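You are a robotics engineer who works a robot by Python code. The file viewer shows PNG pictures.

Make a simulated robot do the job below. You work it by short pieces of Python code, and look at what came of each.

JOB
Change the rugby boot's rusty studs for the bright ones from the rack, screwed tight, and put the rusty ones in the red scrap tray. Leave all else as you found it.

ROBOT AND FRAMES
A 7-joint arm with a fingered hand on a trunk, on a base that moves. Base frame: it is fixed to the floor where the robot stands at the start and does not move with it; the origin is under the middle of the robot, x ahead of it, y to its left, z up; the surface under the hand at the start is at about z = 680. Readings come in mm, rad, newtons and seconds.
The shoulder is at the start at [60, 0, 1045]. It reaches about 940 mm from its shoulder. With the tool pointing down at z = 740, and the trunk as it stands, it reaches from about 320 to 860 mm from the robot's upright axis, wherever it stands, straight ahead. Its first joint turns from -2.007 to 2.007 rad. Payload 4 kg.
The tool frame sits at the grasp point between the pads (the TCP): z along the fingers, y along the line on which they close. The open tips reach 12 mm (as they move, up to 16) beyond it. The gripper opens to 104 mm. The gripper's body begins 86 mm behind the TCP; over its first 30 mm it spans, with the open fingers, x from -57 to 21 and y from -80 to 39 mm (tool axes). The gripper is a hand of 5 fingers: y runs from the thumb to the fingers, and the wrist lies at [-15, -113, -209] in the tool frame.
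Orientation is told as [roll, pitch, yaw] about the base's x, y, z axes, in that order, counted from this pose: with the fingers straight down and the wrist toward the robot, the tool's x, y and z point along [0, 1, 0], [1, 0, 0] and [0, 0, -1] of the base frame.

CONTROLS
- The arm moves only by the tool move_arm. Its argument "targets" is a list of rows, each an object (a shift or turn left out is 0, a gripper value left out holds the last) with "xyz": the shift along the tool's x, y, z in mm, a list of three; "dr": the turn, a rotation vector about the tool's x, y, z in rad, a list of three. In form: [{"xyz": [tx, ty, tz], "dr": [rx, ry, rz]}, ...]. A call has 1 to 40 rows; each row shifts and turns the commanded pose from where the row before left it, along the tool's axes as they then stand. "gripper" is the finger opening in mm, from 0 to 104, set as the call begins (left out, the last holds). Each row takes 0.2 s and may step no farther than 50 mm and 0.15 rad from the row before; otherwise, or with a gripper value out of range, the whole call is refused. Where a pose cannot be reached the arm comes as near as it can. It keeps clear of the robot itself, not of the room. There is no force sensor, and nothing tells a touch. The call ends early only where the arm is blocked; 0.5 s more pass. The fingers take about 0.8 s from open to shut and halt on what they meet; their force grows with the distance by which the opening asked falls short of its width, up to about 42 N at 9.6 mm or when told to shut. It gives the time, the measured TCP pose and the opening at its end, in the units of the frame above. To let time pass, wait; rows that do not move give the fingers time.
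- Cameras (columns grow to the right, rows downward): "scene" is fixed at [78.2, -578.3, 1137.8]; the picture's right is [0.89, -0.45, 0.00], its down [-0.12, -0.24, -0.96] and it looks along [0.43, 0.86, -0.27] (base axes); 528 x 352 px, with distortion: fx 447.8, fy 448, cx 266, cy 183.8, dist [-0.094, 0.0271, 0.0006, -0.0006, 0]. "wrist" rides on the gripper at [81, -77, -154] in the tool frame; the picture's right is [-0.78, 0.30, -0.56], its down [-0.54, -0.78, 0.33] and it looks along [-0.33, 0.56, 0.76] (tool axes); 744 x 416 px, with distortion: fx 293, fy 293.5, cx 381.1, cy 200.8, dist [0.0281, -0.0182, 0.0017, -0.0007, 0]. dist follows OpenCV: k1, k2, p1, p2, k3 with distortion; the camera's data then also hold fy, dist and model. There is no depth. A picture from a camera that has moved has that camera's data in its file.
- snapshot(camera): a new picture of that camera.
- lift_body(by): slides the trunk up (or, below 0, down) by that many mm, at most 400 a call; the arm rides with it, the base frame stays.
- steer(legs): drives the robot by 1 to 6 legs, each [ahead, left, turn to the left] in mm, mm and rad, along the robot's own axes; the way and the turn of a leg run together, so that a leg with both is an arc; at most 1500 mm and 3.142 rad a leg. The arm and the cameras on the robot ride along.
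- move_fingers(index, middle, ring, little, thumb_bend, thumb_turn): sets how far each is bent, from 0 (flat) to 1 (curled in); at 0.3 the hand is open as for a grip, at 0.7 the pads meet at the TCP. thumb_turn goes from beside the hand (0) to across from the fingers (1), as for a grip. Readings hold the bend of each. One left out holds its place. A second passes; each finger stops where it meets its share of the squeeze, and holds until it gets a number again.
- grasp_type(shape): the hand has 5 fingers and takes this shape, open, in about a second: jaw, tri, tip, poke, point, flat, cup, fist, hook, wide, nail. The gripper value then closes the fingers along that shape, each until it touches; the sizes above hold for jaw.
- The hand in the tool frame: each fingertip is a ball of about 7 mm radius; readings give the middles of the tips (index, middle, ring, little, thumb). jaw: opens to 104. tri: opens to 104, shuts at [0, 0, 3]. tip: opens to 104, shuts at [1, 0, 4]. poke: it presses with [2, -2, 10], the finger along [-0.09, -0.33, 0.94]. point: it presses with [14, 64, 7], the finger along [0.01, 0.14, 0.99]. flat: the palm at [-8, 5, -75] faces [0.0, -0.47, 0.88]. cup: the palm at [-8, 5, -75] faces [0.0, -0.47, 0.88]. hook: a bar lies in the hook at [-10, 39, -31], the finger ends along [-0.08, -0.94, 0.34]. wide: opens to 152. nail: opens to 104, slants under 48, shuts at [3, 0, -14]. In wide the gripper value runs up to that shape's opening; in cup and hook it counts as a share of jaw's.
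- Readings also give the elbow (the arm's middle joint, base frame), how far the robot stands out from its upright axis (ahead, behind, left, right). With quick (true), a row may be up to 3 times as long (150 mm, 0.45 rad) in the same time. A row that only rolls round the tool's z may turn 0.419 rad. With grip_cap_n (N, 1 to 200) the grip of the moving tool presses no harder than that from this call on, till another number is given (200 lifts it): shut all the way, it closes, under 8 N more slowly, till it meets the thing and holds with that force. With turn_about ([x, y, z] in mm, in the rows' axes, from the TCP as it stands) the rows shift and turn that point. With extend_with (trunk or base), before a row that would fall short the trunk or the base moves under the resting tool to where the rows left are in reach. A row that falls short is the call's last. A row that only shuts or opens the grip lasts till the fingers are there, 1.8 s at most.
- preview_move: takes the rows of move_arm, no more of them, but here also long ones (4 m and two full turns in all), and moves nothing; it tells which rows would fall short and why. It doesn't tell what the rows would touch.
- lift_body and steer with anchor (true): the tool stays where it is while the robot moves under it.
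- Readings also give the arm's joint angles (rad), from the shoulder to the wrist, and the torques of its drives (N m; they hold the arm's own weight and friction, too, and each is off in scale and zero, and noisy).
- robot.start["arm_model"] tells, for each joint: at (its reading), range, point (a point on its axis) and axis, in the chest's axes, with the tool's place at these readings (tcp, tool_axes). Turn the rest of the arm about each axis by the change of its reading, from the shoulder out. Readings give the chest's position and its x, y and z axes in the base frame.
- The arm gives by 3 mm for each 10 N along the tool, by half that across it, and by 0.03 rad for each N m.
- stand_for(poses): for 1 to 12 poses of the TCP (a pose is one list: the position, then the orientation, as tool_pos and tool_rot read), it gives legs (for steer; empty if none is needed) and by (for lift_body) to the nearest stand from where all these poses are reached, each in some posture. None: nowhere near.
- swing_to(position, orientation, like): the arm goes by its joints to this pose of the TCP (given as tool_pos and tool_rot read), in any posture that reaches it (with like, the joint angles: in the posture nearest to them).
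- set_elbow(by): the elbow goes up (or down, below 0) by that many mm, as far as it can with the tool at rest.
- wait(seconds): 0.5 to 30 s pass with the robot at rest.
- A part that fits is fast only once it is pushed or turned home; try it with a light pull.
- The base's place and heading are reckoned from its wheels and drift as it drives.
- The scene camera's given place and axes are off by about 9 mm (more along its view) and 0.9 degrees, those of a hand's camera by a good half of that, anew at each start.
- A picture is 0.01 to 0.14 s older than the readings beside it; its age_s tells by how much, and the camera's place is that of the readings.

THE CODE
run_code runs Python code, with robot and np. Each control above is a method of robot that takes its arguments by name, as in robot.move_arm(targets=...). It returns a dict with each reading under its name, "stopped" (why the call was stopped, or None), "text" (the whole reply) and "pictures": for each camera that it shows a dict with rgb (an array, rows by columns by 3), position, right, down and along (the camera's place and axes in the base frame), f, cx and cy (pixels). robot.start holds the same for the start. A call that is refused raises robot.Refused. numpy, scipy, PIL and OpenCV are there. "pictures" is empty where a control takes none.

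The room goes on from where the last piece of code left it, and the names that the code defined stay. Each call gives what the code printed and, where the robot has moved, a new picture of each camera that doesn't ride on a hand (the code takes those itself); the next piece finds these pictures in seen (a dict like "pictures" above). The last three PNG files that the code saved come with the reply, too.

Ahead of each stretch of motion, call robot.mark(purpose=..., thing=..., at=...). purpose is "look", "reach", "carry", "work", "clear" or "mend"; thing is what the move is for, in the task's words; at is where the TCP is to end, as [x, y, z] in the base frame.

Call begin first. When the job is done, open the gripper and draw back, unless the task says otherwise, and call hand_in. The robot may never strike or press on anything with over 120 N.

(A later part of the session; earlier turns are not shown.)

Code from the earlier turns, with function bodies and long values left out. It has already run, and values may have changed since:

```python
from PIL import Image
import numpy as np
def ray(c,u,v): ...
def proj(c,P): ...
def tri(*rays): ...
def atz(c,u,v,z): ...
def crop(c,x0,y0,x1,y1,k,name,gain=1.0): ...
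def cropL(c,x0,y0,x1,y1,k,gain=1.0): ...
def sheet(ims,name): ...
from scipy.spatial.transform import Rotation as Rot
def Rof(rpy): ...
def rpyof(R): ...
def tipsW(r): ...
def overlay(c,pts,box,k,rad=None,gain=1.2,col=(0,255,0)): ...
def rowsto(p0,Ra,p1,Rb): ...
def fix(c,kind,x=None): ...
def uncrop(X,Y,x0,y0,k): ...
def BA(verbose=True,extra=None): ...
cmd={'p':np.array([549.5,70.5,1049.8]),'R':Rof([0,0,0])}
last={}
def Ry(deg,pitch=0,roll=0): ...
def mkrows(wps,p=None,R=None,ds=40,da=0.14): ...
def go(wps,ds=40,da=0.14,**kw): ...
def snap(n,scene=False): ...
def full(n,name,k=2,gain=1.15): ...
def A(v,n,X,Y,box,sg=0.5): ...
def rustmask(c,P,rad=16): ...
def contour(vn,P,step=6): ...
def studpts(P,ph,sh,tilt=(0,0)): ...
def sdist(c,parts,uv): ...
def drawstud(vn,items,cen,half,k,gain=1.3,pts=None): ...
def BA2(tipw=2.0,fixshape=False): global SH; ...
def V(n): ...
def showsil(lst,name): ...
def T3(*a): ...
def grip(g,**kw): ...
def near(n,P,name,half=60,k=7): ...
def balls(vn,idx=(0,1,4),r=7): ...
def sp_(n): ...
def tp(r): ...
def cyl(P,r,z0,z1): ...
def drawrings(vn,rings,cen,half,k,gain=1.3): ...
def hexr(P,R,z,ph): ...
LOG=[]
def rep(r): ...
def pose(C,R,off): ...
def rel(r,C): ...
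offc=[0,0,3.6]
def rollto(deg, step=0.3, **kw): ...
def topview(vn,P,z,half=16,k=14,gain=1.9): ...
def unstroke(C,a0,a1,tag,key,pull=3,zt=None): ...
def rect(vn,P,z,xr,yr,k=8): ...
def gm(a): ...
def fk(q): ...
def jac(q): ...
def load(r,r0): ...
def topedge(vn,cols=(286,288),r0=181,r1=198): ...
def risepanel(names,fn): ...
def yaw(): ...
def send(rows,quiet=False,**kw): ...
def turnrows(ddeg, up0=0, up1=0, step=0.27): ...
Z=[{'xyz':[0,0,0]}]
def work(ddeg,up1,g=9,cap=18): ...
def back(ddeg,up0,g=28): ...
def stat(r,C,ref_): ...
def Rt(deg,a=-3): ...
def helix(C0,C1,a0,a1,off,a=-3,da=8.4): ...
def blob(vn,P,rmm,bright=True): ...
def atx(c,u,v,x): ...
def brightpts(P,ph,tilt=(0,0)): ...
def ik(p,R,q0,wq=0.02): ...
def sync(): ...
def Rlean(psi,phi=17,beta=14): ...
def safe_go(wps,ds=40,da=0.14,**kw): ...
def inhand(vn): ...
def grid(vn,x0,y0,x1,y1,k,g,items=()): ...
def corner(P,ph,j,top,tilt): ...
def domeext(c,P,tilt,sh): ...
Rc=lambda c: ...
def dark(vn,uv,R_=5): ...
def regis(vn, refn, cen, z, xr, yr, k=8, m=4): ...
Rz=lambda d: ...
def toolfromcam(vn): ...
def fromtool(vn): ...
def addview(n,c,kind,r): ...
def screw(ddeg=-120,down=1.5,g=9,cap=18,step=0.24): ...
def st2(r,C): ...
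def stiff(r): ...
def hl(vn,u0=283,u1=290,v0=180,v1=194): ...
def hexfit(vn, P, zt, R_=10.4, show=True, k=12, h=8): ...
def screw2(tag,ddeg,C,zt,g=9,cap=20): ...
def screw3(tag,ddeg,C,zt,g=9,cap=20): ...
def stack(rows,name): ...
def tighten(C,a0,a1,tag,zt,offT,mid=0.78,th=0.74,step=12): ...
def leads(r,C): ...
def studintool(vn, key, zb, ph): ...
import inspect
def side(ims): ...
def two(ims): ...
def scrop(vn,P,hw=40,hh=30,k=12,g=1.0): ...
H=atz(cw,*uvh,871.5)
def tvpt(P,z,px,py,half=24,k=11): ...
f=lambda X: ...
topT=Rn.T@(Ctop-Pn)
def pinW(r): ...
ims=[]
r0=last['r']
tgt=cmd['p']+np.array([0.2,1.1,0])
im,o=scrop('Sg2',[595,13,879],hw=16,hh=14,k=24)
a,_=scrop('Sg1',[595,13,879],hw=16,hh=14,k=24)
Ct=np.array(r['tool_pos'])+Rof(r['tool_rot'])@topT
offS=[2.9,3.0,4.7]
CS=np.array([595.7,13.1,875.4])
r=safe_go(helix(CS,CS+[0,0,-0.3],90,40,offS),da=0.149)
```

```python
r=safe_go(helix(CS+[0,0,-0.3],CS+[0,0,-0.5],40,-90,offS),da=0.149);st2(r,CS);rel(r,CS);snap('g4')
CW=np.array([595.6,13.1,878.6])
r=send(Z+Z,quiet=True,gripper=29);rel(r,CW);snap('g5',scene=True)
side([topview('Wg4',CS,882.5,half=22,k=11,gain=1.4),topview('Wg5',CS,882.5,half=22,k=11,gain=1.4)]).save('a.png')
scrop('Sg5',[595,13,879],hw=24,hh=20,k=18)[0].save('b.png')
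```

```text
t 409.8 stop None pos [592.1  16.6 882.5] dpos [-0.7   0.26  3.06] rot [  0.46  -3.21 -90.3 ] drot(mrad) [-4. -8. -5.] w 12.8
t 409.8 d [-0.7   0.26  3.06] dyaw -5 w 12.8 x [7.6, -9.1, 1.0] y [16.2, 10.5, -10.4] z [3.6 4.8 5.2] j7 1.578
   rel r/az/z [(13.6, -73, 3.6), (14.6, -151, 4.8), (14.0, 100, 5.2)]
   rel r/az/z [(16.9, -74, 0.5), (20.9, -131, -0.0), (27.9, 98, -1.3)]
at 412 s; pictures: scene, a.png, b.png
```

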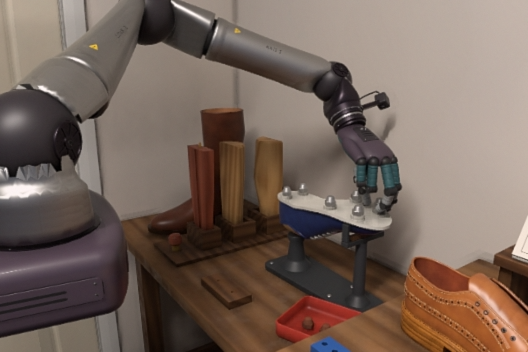

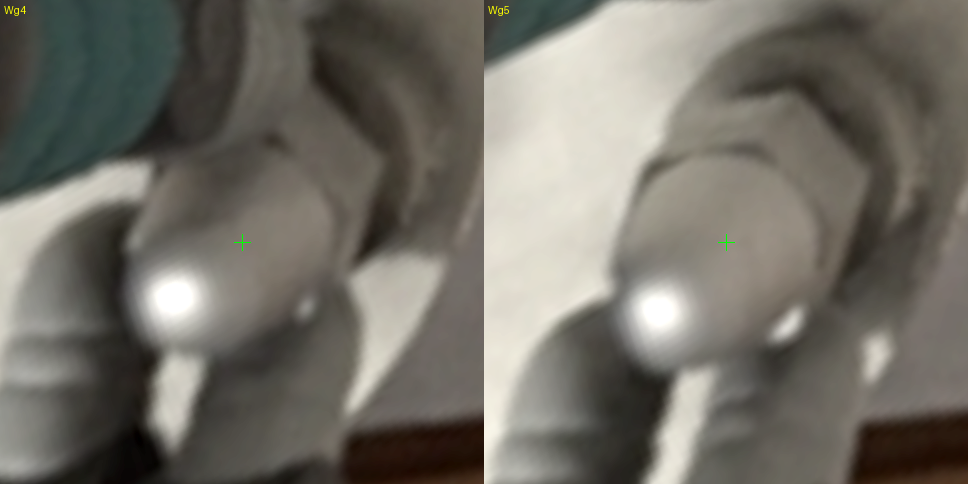

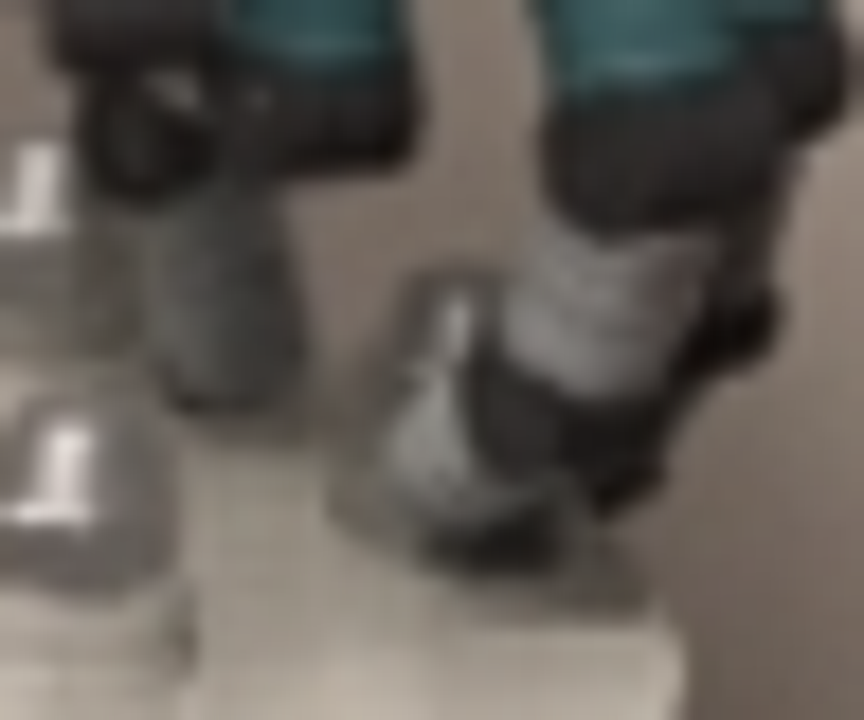

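```python
CW=np.array([595.6,13.1,878.8])
rows,p_,R_=mkrows([pose(CW,Ry(-87),offc),pose(CW,Ry(-79),offc)])
rows+=turnrows(169,0,0,0.37)
pv=robot.preview_move(targets=rows+turnrows(-180,0,0,0.27));print(pv['text'][:100])
ims=[]
if 'every row is in reach' in pv['text']:
  for k in range(3):
    r=send(rows if k==0 else Z+turnrows(180,0.8,0,0.37),quiet=True,**({} if k==0 else {'gripper':29}))
    if r['stopped']:break
    snap('h%do'%k);ims.append(topview('Wh%do'%k,CW,882.6-0.45*k,half=18,k=9,gain=1.1))
    r=send(Z+Z+turnrows(-180,-1.0,0,0.27),quiet=True,gripper=9,grip_cap_n=20);st2(r,CW);rel(r,CW)
    snap('h%de'%k);ims.append(topview('Wh%de'%k,CW,882.2-0.45*k,half=18,k=9,gain=1.4))
    if r['stopped'] or not(9<r['gripper_width']<18) or stiff(r)>2.5:break
  two(ims).save('a.png');print(cmd['p'],yaw(),r['joint angles'],r['elbow'])
```

```text
every row is in reach
fingertips at the last pose, as now bent (base frame): [[603.0, -7.0, 879.0], 
t 419.2 d [0.6 1.7 1.8] dyaw -4 w 13.1 x [8.9, -9.7, -1.0] y [12.6, 13.1, -12.2] z [1.2 1.5 2.8] j7 1.473
   rel r/az/z [(14.5, -49, 1.2), (14.6, -129, 1.5), (13.9, 91, 2.8)]
t 427.4 d [-1.1  0.9  1.1] dyaw 1 w 11.6 x [8.9, -7.8, 0.6] y [14.2, 11.6, -12.8] z [-0.5  1.1  1.2] j7 1.438
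   rel r/az/z [(15.4, -60, -0.5), (13.9, -130, 1.1), (13.7, 92, 1.2)]
t 435.9 d [-0.5 -1.   1.5] dyaw -7 w 12.8 x [8.3, -10.4, 1.0] y [13.4, 13.0, -12.9] z [ 0.6 -0.6  1.8] j7 1.398
   rel r/az/z [(16.4, -62, 0.6), (17.7, -128, -0.6), (11.9, 87, 1.8)]
[595.6  13.1 881. ] -90.00000000000016 [-0.904, 1.197, -1.262, 1.398, 0.487, 1.166, 1.398] [263.4, 255.2, 1166.5]
at 436 s; pictures: scene, a.png
```

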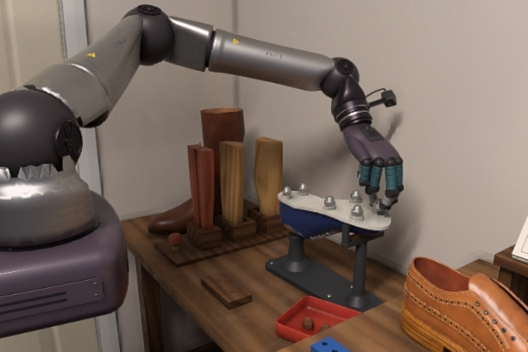

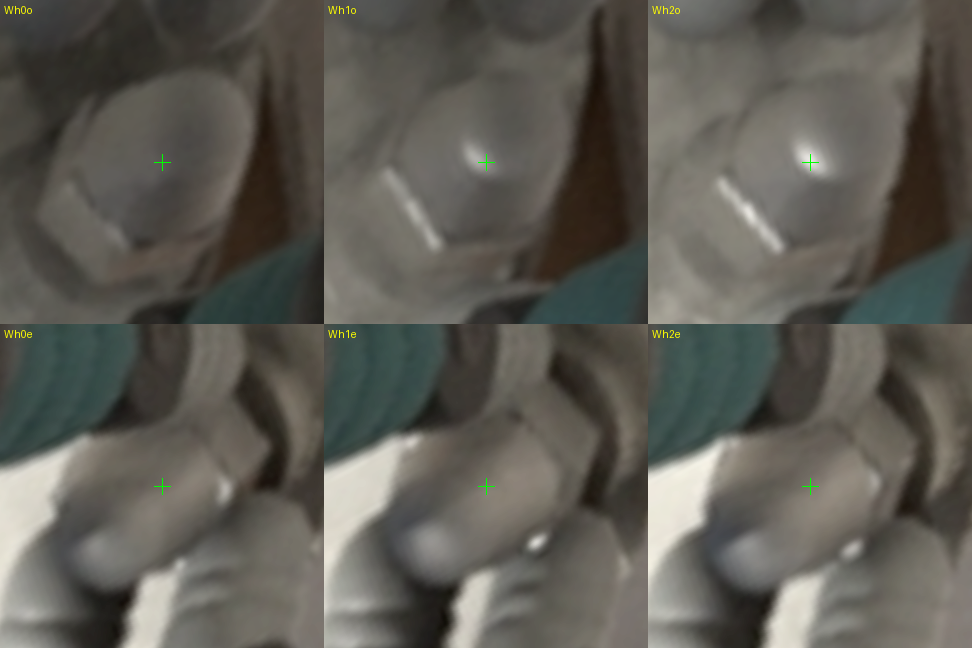

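```python
ims=[]
for k in range(3,6):
    r=send(Z+turnrows(180,0.75,0,0.37),quiet=True,gripper=29)
    if r['stopped']:break
    snap('h%do'%k);ims.append(topview('Wh%do'%k,CW,882.6-0.45*k,half=18,k=9,gain=1.1))
    r=send(Z+Z+turnrows(-180,-1.0,0,0.27),quiet=True,gripper=9,grip_cap_n=20);st2(r,CW);rel(r,CW)
    snap('h%de'%k);ims.append(topview('Wh%de'%k,CW,882.2-0.45*k,half=18,k=9,gain=1.4))
    if r['stopped'] or not(9<r['gripper_width']<18) or stiff(r)>2.5:break
two(ims).save('a.png');print(cmd['p'],yaw(),r['joint angles'],r['elbow'])
```

```text
t 444.1 d [-1.5   1.1   1.35] dyaw 3 w 12.2 x [8.7, -9.0, 0.6] y [13.0, 12.1, -13.0] z [-1.5  0.3  0.7] j7 1.34
   rel r/az/z [(13.9, -59, -1.5), (15.2, -133, 0.3), (14.1, 94, 0.7)]
t 452.3 d [-1.7  1.6  1.2] dyaw -2 w 13.1 x [8.5, -8.6, 0.0] y [12.7, 11.1, -13.3] z [-0.6  1.1  0.6] j7 1.333
   rel r/az/z [(13.0, -59, -0.6), (14.0, -137, 1.1), (15.0, 96, 0.6)]
t 460.3 d [-0.8  -0.1   2.75] dyaw -7 w 11.5 x [8.9, -8.5, 3.8] y [11.1, 14.2, -11.3] z [ 0.7 -0.4  1.3] j7 1.333
   rel r/az/z [(13.9, -55, 0.7), (17.1, -123, -0.4), (11.6, 74, 1.3)]
[595.6   13.1  880.25] -90.00000000000006 [-0.927, 1.274, -1.361, 1.398, 0.6, 1.204, 1.333] [260.6, 265.9, 1144.2]
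at 460 s; pictures: scene, a.png
```

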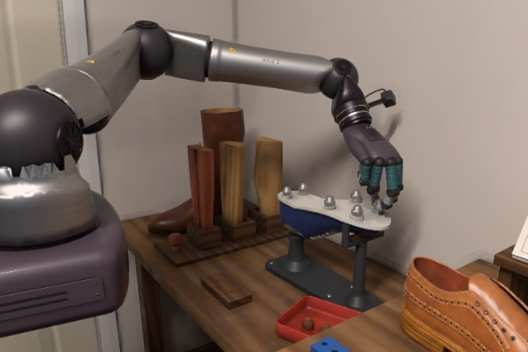

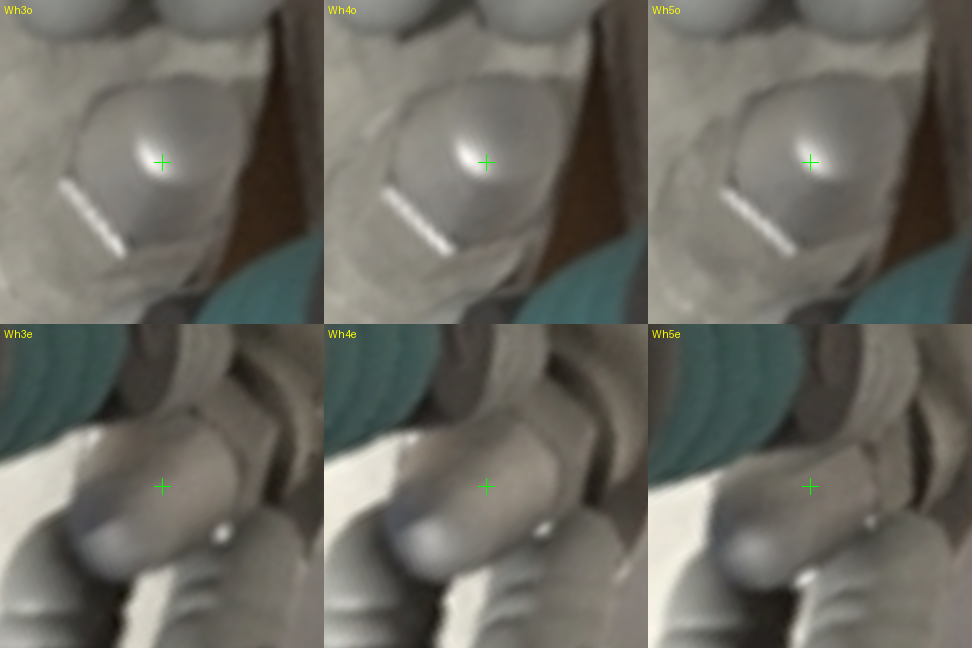

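```python
r=send(Z+turnrows(180,0.9,0,0.37),quiet=True,gripper=29);snap('h6o',scene=True)
r=send(Z+Z+turnrows(-100,-1.0,0,0.27),quiet=True,gripper=9,grip_cap_n=20);st2(r,CW);rel(r,CW);snap('h6m')
side([topview('Wh6o',CW,880.2,half=20,k=11,gain=1.1),topview('Wh6m',CW,880,half=20,k=11,gain=1.4)]).save('a.png')
scrop('Sh6o',[585,20,879],hw=30,hh=20,k=16)[0].save('b.png')
```

```text
t 467.1 d [-1.1   1.9   0.65] dyaw 1 w 16.0 x [7.9, -8.7, 0.5] y [10.6, 12.7, -13.1] z [-0.6 -0.4 -0.3] j7 -0.422
   rel r/az/z [(13.3, 36, -0.6), (13.3, -42, -0.4), (14.7, 161, -0.3)]
at 467 s; pictures: scene, a.png, b.png
```

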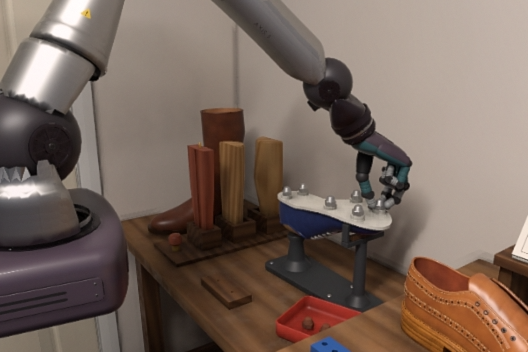

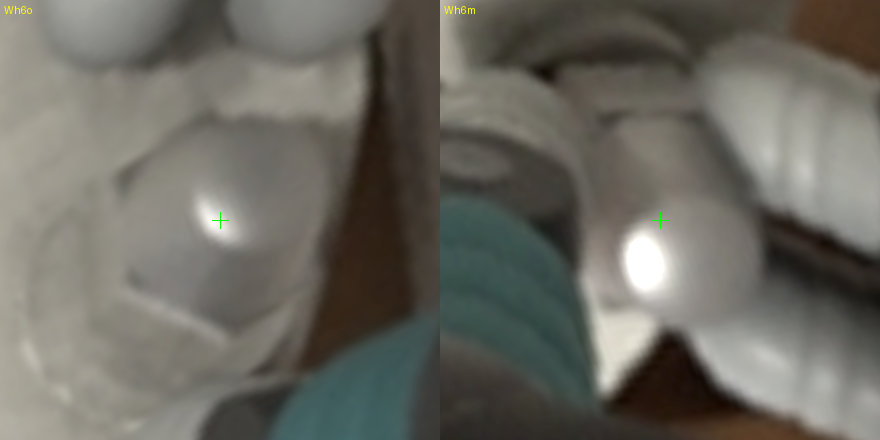

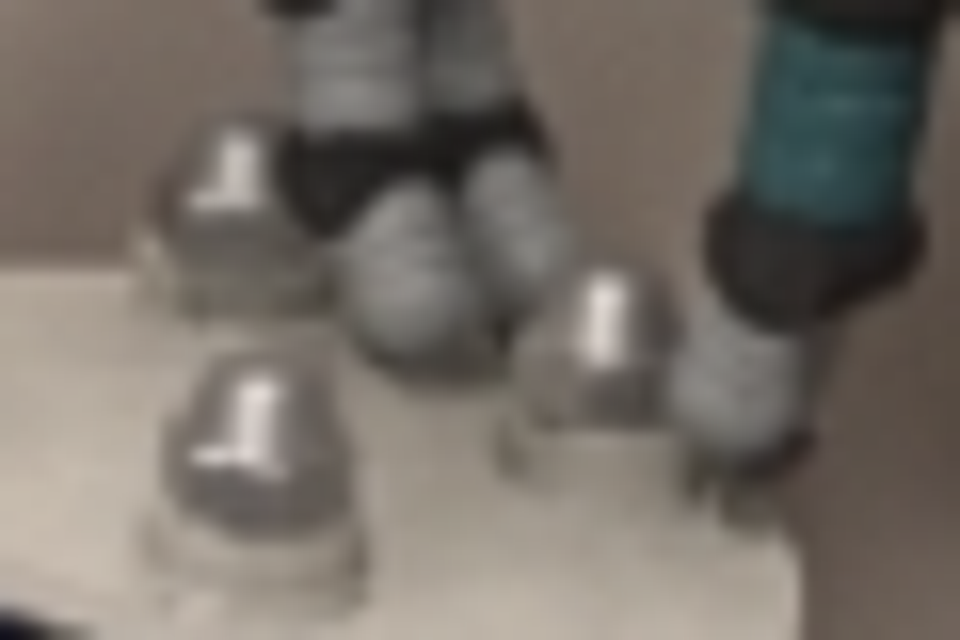

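```python
r=send(turnrows(-80,0,0,0.2),quiet=True);st2(r,CW);rel(r,CW);snap('h6e')
side([topview('Wh5e',CW,880.2,half=20,k=11,gain=1.4),topview('Wh6e',CW,880,half=20,k=11,gain=1.4)]).save('a.png')
```

```text
t 469.3 d [0.4  2.1  2.45] dyaw -6 w 14.5 x [7.9, -8.7, -0.6] y [10.6, 14.0, -11.6] z [1.2 1.  1.8] j7 1.3
   rel r/az/z [(11.9, -46, 1.2), (14.5, -125, 1.0), (13.7, 91, 1.8)]
at 469 s; pictures: scene, a.png
```

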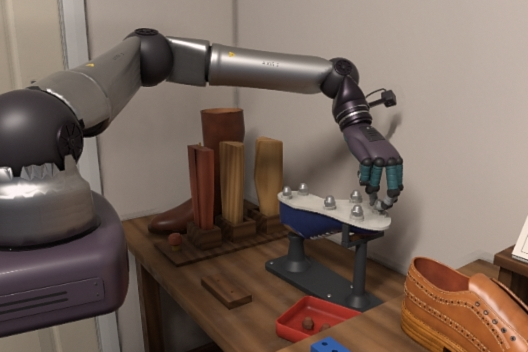

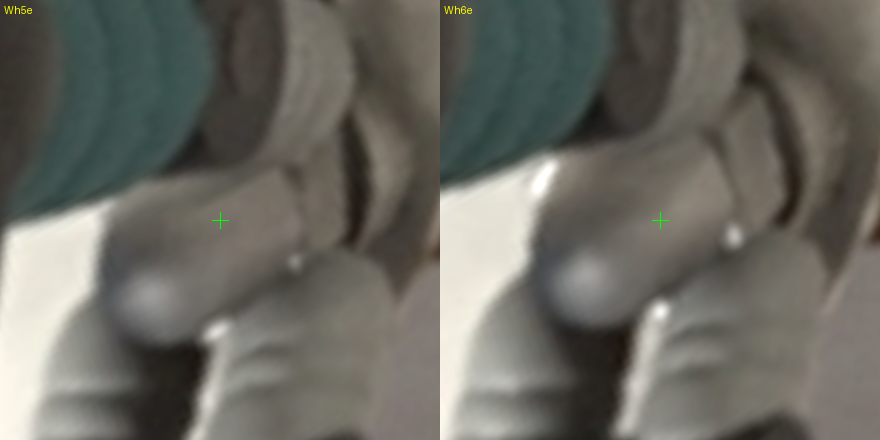

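```python
r=send(Z+turnrows(136,0.6,0,0.37),quiet=True,gripper=29);snap('h7o')
r=send(Z+Z+turnrows(-36,-0.6,0,0.16),quiet=True,gripper=7,grip_cap_n=25);st2(r,CW);rel(r,CW);snap('h7m')
side([topview('Wh7o',CW,880,half=20,k=12,gain=1.4),topview('Wh7m',CW,880,half=20,k=12,gain=1.4)]).save('a.png');print(yaw())
```

```text
t 475.4 d [-0.9  -0.    1.25] dyaw -4 w 9.2 x [8.9, -7.5, -2.2] y [7.5, 13.4, -14.1] z [-0.3 -2.  -0.5] j7 -1.147
   rel r/az/z [(11.2, 64, -0.3), (14.5, -21, -2.0), (15.1, -162, -0.5)]
9.99999999999979
at 475 s; pictures: scene, a.png
```

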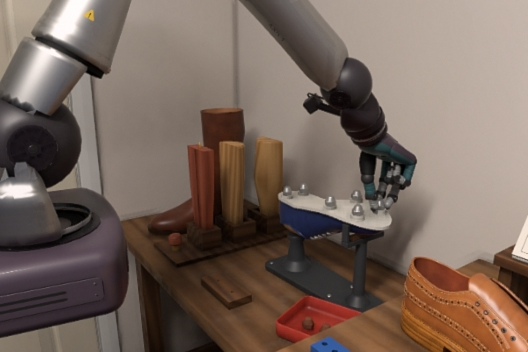

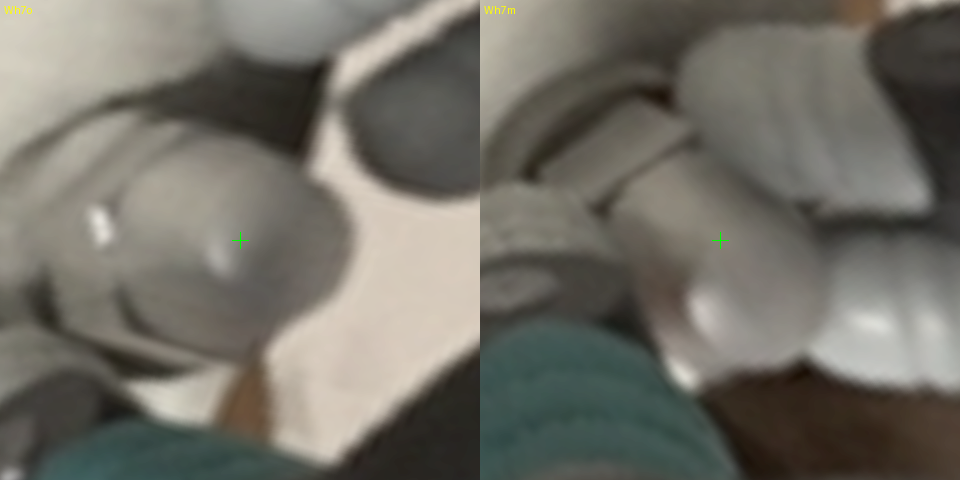

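```python
offT=[-5.0,0,3.4];CF=np.array([595.6,13.1,877.6])
rows,p_,R_=mkrows([pose(CF,Rt(11),offT)])
r=send(Z+rows,quiet=True,gripper=29);st2(r,CF);leads(r,CF);snap('i0')
topview('Wi0',CF,880,half=28,k=12,gain=1.4).save('a.png');print(r['fingertips'],r['tool_pos'])
```

```text
t 477.3 d [-0.77  1.63  2.8 ] dyaw -3 w 30.8 x [9.6, -9.8, -0.1] y [21.6, 22.4, -21.5] z [4.  4.2 1.8] j7 -1.367
   in hand axes, from the stud: [[16.3, 21.3, -2.8], [-3.1, 22.1, -3.0], [6.6, -21.8, -2.9]]
[[9.6, 21.6, 3.4], [-9.8, 22.4, 3.2], [-25.3, -7.4, -54.7], [-35.5, -8.0, -62.1], [-0.1, -21.5, 3.3]] [593.7, 19.6, 883.8]
at 477 s; pictures: scene, a.png
```

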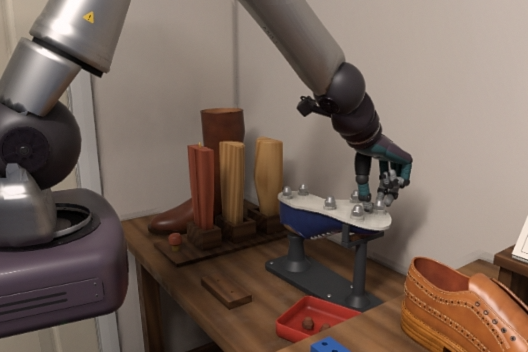

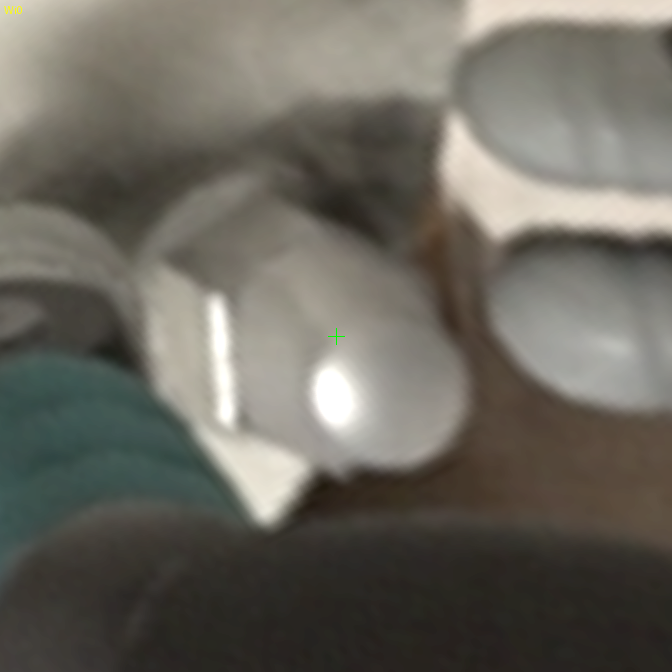

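```python
xt=cmd['R'][:,0]
r=send(mkrows([(cmd['p']-2.4*xt+[0,0,-2.2],cmd['R'])])[0],quiet=True);st2(r,CF);leads(r,CF);snap('i1')
topview('Wi1',CF,880,half=28,k=12,gain=1.4).save('a.png');print(r['fingertips'],r['tool_pos'])
```

```text
t 477.9 d [-1.23  1.08  1.8 ] dyaw -3 w 30.8 x [9.6, -9.8, -0.1] y [21.6, 22.4, -21.5] z [ 0.8  1.  -1.4] j7 -1.384
   in hand axes, from the stud: [[13.5, 20.6, 0.3], [-5.9, 21.4, 0.1], [3.8, -22.5, 0.2]]
[[9.6, 21.6, 3.4], [-9.8, 22.4, 3.2], [-25.3, -7.4, -54.7], [-35.5, -8.0, -62.1], [-0.1, -21.5, 3.3]] [593.7, 16.7, 880.6]
at 478 s; pictures: scene, a.png
```

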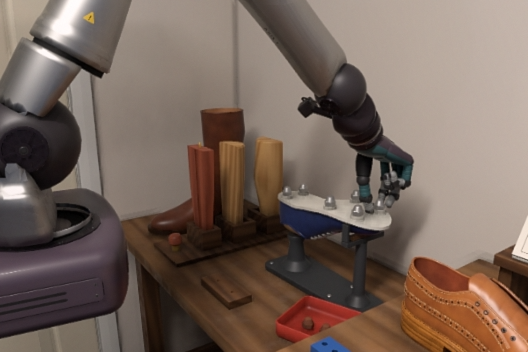

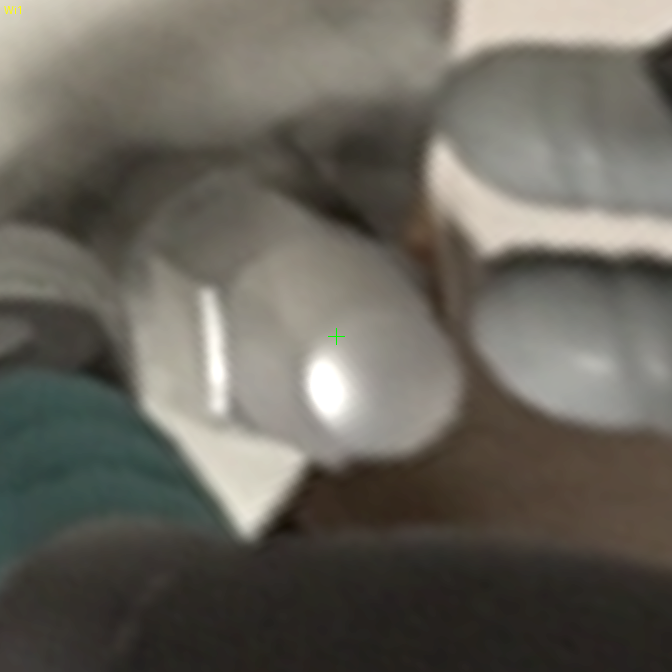

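```python
r=send(Z*4,quiet=True,gripper=0,grip_cap_n=200);st2(r,CF);rel(r,CF);leads(r,CF);snap('i2');print(r['bend'],r['fingertips'],r['joint torques'])
side([topview('Wi1',CF,880,half=22,k=12,gain=1.4),topview('Wi2',CF,880,half=22,k=12,gain=1.4)]).save('a.png')
```

```text
t 480.0 d [-1.43  1.88  1.8 ] dyaw -4 w 9.8 x [8.2, -5.8, 0.4] y [4.4, 13.5, -12.9] z [0.7 0.9 0.1] j7 -1.396
   rel r/az/z [(13.3, 86, 0.7), (12.4, 6, 0.9), (14.9, 171, 0.1)]
   in hand axes, from the stud: [[12.9, 3.3, -0.6], [-1.1, 12.4, -0.3], [5.1, -14.0, -0.9]]
[0.71, 0.65, 0.97, 0.98, 0.64, 1.0] [[8.2, 4.4, 2.5], [-5.8, 13.5, 2.8], [-25.2, -6.9, -59.0], [-35.6, -7.7, -64.2], [0.4, -12.9, 2.2]] [2.25, -16.0, 1.09, -6.76, 0.21, -0.43, 0.11]
at 480 s; pictures: scene, a.png
```

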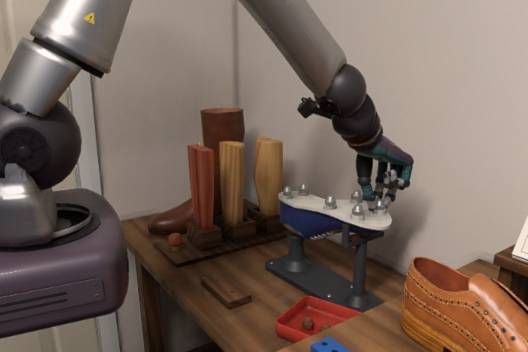

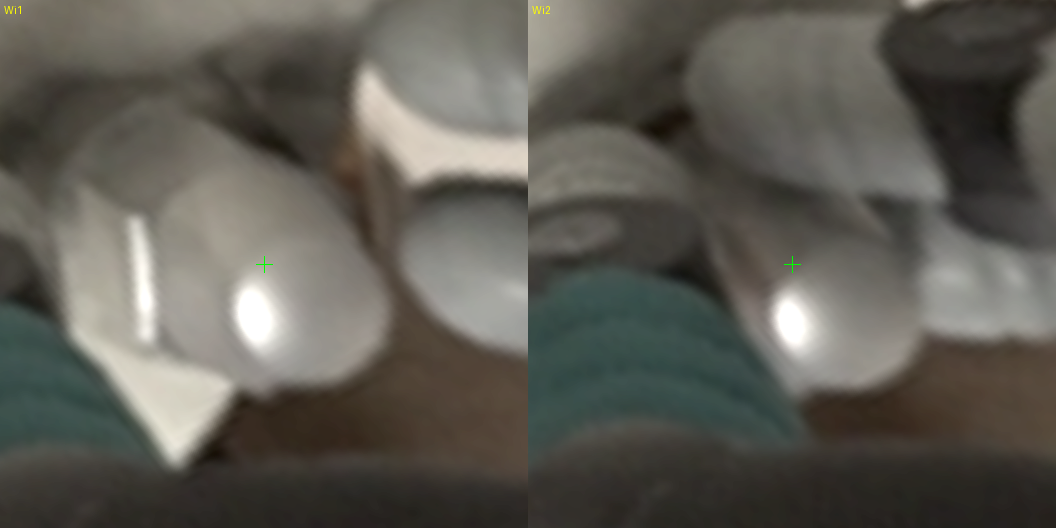

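```python
r=robot.move_fingers(index=0.54);rep(r);st2(r,CF);rel(r,CF);leads(r,CF);snap('i3');print(r['bend'],r['fingertips'],r['joint torques'])
side([topview('Wi1',CF,880,half=22,k=12,gain=1.4),topview('Wi3',CF,880,half=22,k=12,gain=1.4)]).save('a.png')
```

```text
t 481.4 stop None pos [594.9  11.2 881.5] dpos [-0.03 -4.42  2.7 ] rot [-0.4  -3.21 10.31] drot(mrad) [ -6.  -5. -12.] w 20.6
t 481.4 d [-0.03 -4.42  2.7 ] dyaw -12 w 20.6 x [9.9, -4.3, 8.3] y [24.6, 15.0, -11.2] z [2.5 0.6 2.5] j7 -1.4
   rel r/az/z [(25.0, 29, 2.5), (15.4, -13, 0.6), (13.8, 162, 2.5)]
   in hand axes, from the stud: [[8.1, 23.8, -1.2], [-6.1, 14.2, 0.3], [6.5, -12.0, -3.2]]
[0.56, 0.63, 0.99, 1.0, 0.66, 0.98] [[9.9, 24.6, 2.7], [-4.3, 15.0, 4.2], [-25.1, -7.1, -61.0], [-36.7, -7.1, -67.2], [8.3, -11.2, 0.7]] [-2.45, -15.6, 5.45, -6.8, 0.46, 1.43, 0.43]
at 481 s; pictures: scene, a.png
```

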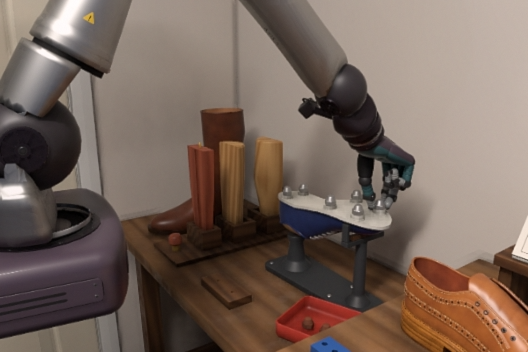

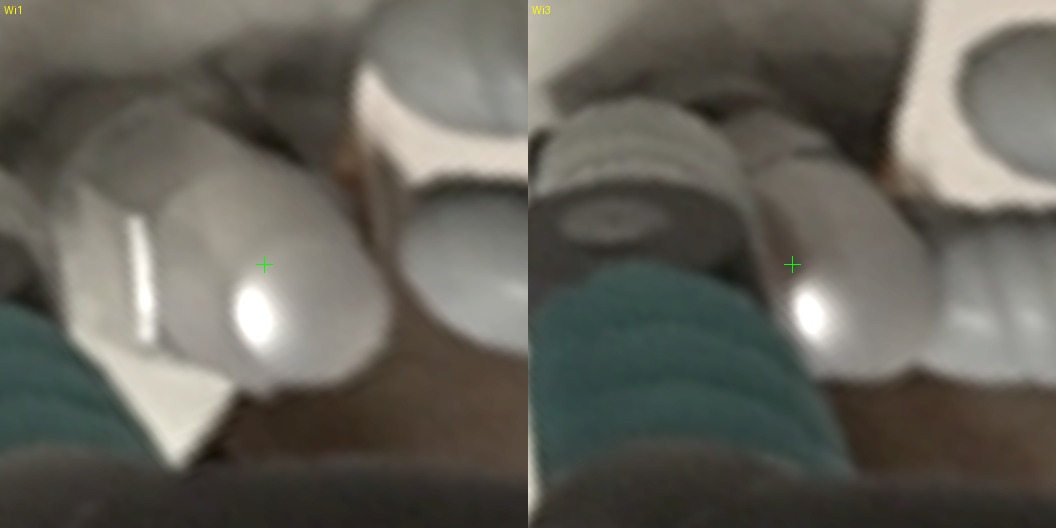

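```python
p_old=cmd['p'].copy();R_old=cmd['R'].copy()
sync();print(cmd['p'],p_old,yaw())
print(load(last['r'],LOG[-3][0])[:3])
side([topview('Wi3',CF+[1,0,0],880,half=16,k=20,gain=1.9),topview('Wi2',CF+[1,0,0],880,half=16,k=20,gain=1.9)]).save('a.png')
c=V('Wi3');Image.fromarray(np.clip(c['rgb']*1.5,0,255).astype(np.uint8)).crop((320,190,440,300)).resize((1080,990),Image.BICUBIC).save('b.png')
```

```text
sync: cmd - measured [-1.18  6.15 -1.51] [8.29 4.12 9.11] rms 0.25 vs tracked [-1.2   1.74  1.19]
[593.72  17.35 879.99] [594.93  15.62 878.8 ] 10.806992971734923
[-1.52  6.86  3.9 ]
at 481 s; pictures: scene, a.png, b.png
```

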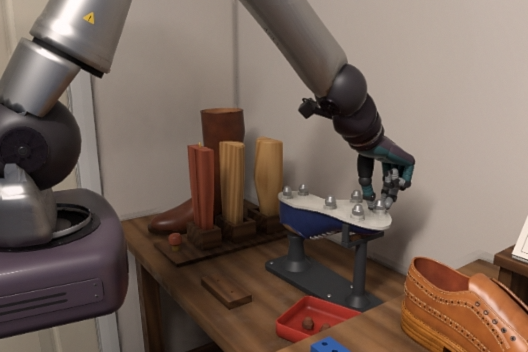

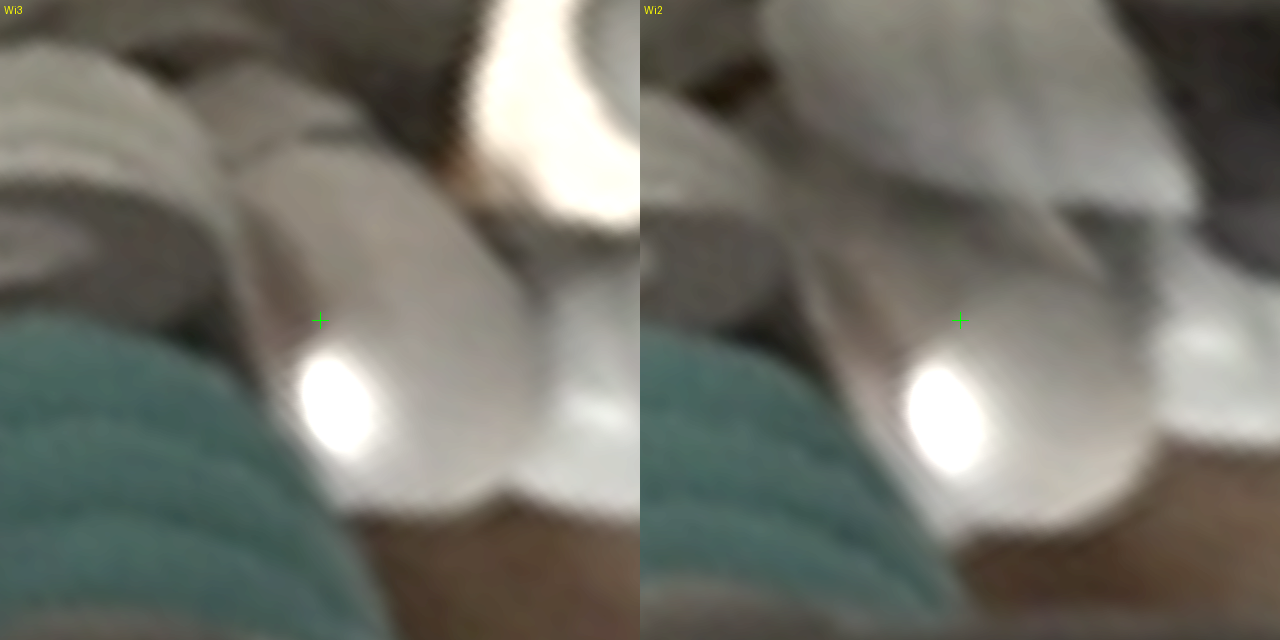

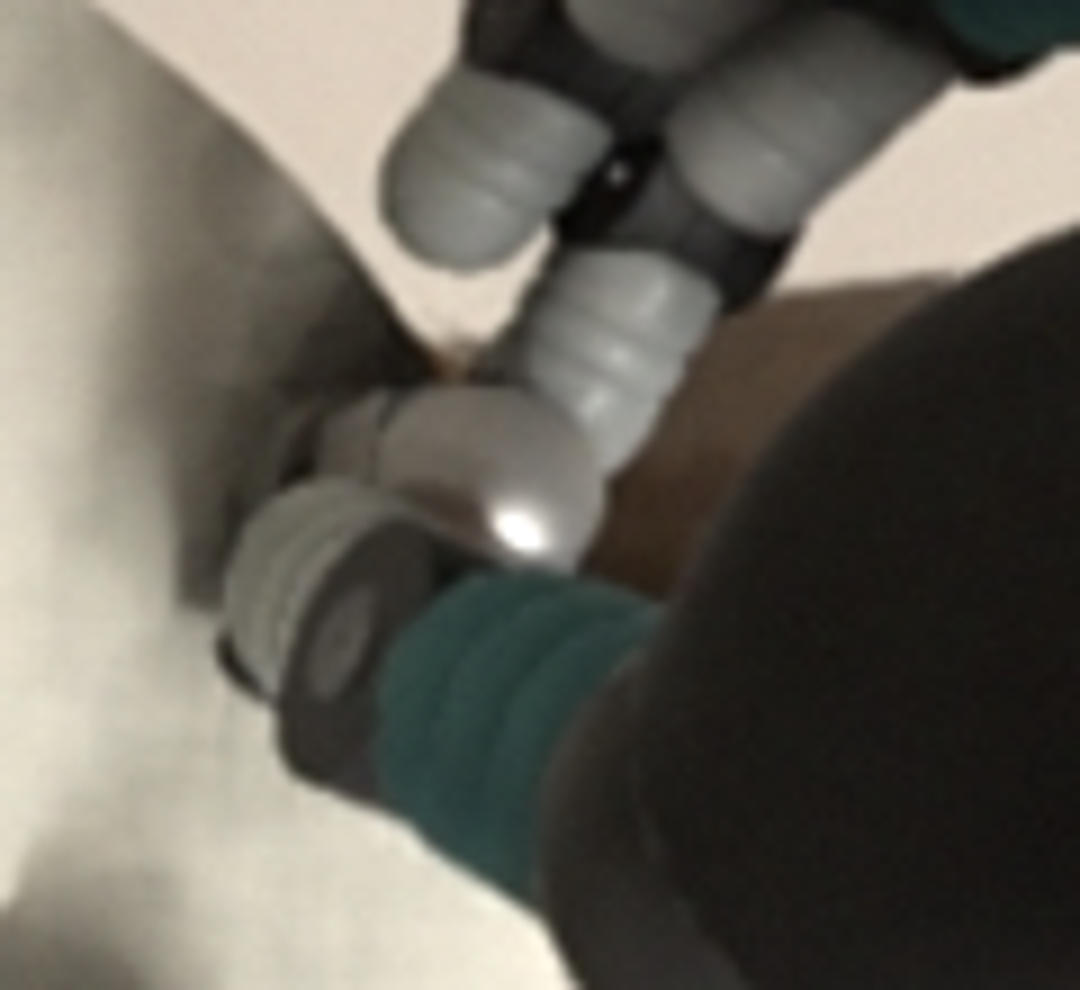

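```python
def about(p,R,C,deg):
    Q=Rot.from_rotvec([0,0,np.radians(deg)]).as_matrix();return (C+Q@(p-C),Q@R)
p0,R0=cmd['p'].copy(),cmd['R'].copy()
r=safe_go([about(p0,R0,CF,-a_) for a_ in(5,10,15)]);st2(r,CF);rel(r,CF);leads(r,CF);snap('i4');print(r['bend'],r['joint torques'])
side([topview('Wi3',CF+[1,0,0],880,half=16,k=20,gain=1.9),topview('Wi4',CF+[1,0,0],880,half=16,k=20,gain=1.9)]).save('a.png')
```

```text
t 482.7 stop None pos [593.1  17.6 880.4] dpos [-1.79 -0.09  0.41] rot [-0.11 -3.21 -3.72] drot(mrad) [-11. -55. 197.] w 21.3
t 482.7 d [-1.79 -0.09  0.41] dyaw 197 w 21.3 x [9.9, -6.4, 2.6] y [24.6, 16.2, -9.7] z [ 2.7 -0.1 -0.6] j7 -1.019
   rel r/az/z [(27.1, 40, 2.7), (14.8, 1, -0.1), (13.5, 154, -0.6)]
   in hand axes, from the stud: [[14.6, 23.0, -0.3], [-1.7, 14.6, 1.7], [7.3, -11.3, -0.7]]
[0.56, 0.63, 0.99, 1.0, 0.66, 1.0] [0.64, -14.22, 0.14, -8.9, 0.26, -0.73, 0.43]
at 483 s; pictures: scene, a.png
```

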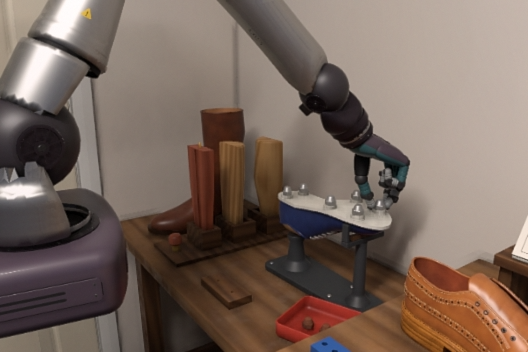

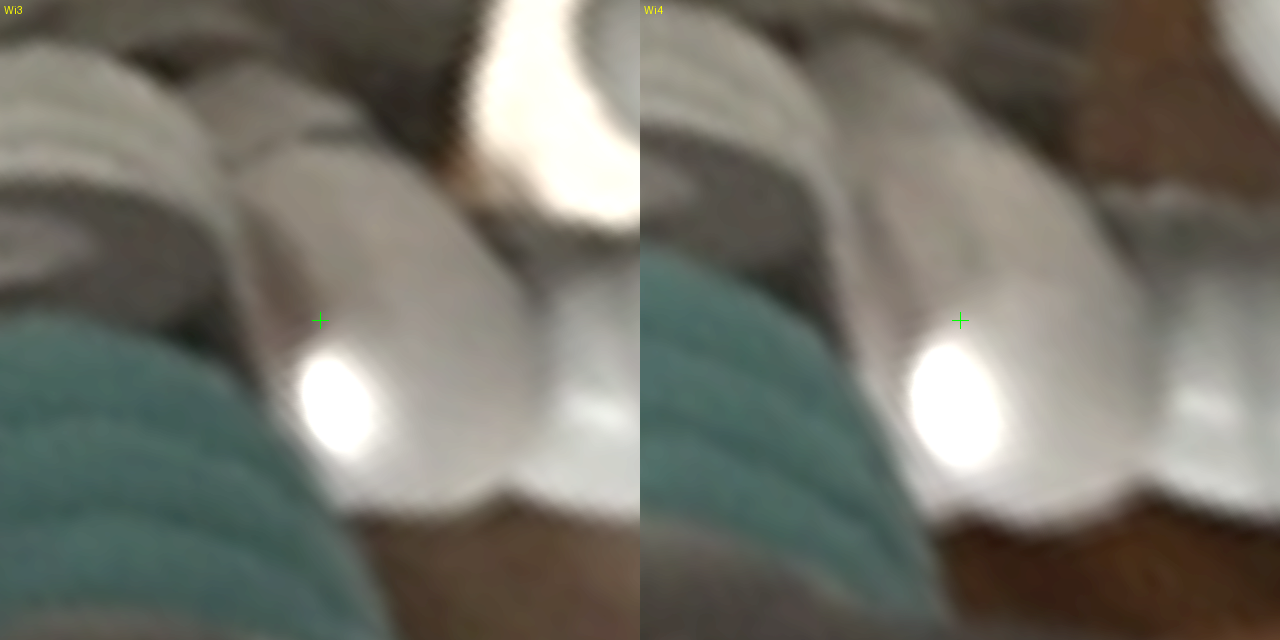

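```python
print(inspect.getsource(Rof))
R0=np.array([[0,1,0],[1,0,0],[0,0,-1.]])
import types
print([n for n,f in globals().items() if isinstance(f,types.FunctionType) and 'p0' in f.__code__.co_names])
r=last['r'];st2(r,CF);rel(r,CF);leads(r,CF);snap('i4',scene=True);print(yaw())
side([topview('Wi3',CF+[1,0,0],880,half=16,k=20,gain=1.9),topview('Wi4',CF+[1,0,0],880,half=16,k=20,gain=1.9)]).save('a.png')
c=V('Wi4');Image.fromarray(np.clip(c['rgb']*1.5,0,255).astype(np.uint8)).crop((320,190,440,300)).resize((1080,990),Image.BICUBIC).save('b.png')
```

```text
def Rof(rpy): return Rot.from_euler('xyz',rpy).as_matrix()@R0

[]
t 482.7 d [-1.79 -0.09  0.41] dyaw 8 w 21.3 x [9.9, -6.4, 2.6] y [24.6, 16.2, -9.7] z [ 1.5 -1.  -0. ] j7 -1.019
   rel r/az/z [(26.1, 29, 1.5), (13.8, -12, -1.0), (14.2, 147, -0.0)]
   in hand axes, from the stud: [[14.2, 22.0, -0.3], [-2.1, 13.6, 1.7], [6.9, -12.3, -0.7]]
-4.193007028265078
at 483 s; pictures: a.png, b.png
```

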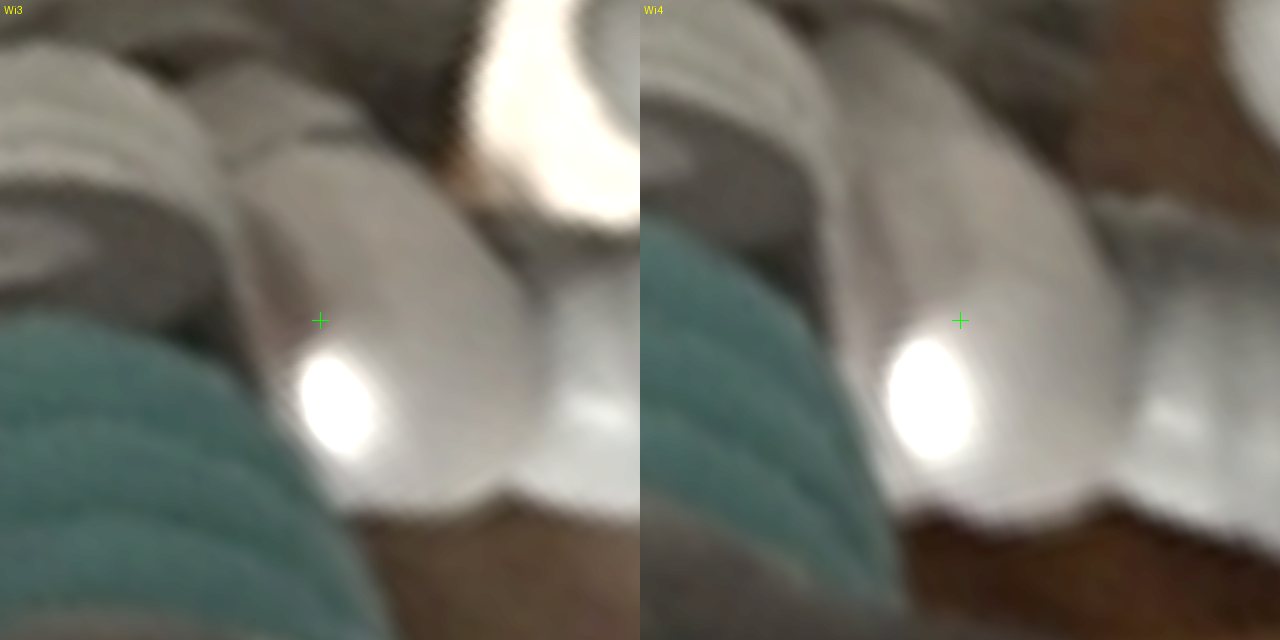

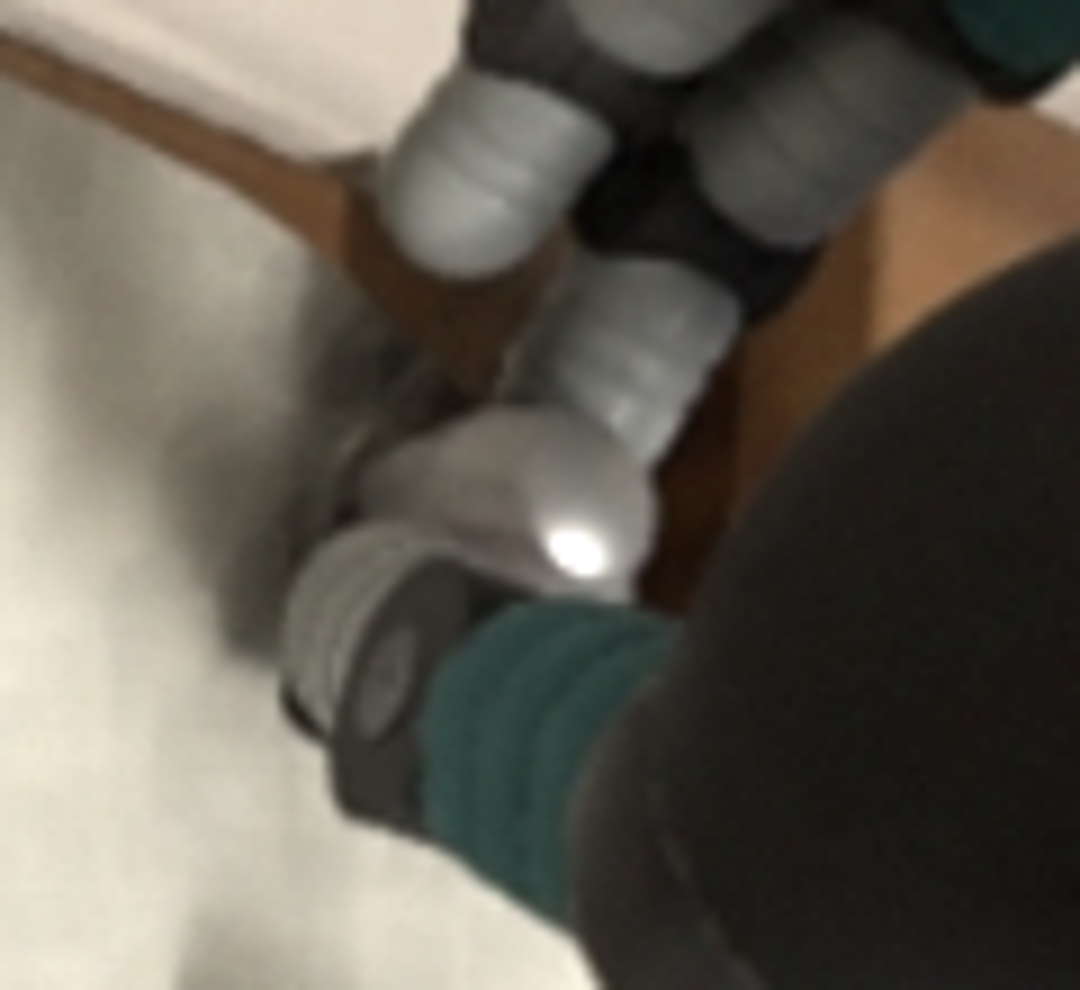

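```python
robot.mark(purpose='clear',thing='bright toe stud',at=[585,12,930])
r=send(Z+Z,quiet=True,gripper=36);rel(r,CF);print(r['fingertips'])
if min(np.hypot(*(tipsW(r)[j]-CF)[:2]) for j in(0,1,4))>17.5:
    r=safe_go([(cmd['p']+[0,0,22],cmd['R'],12),(np.array([588,8,932.]),Rt(0),16)])
snap('j0',scene=True)
side([topview('Wj0',CF,880,half=18,k=16,gain=1.3),topview('Wj0',[517.4,206.1],880,half=18,k=16,gain=1.3)]).save('a.png')
Image.fromarray(V('Wj0')['rgb']).resize((1488,832),Image.LANCZOS).save('b.png')
scrop('Sj0',[545,90,879],hw=65,hh=30,k=10)[0].save('c.png')
```

```text
rel r/az/z [(28.7, 23, -0.2), (25.5, -15, -0.3), (26.1, 166, -2.4)]
[[8.9, 25.3, 3.8], [-8.7, 24.8, 3.9], [-25.2, -6.6, -56.0], [-35.8, -7.6, -62.4], [0.7, -26.0, 3.4]]
t 485.7 stop None pos [588.    6.7 932.2] dpos [-0.  -1.3  0.2] rot [-0.11 -3.04  0.  ] drot(mrad) [-2. -1. -0.] w 35.0
at 486 s; pictures: scene, a.png, b.png, c.png
```

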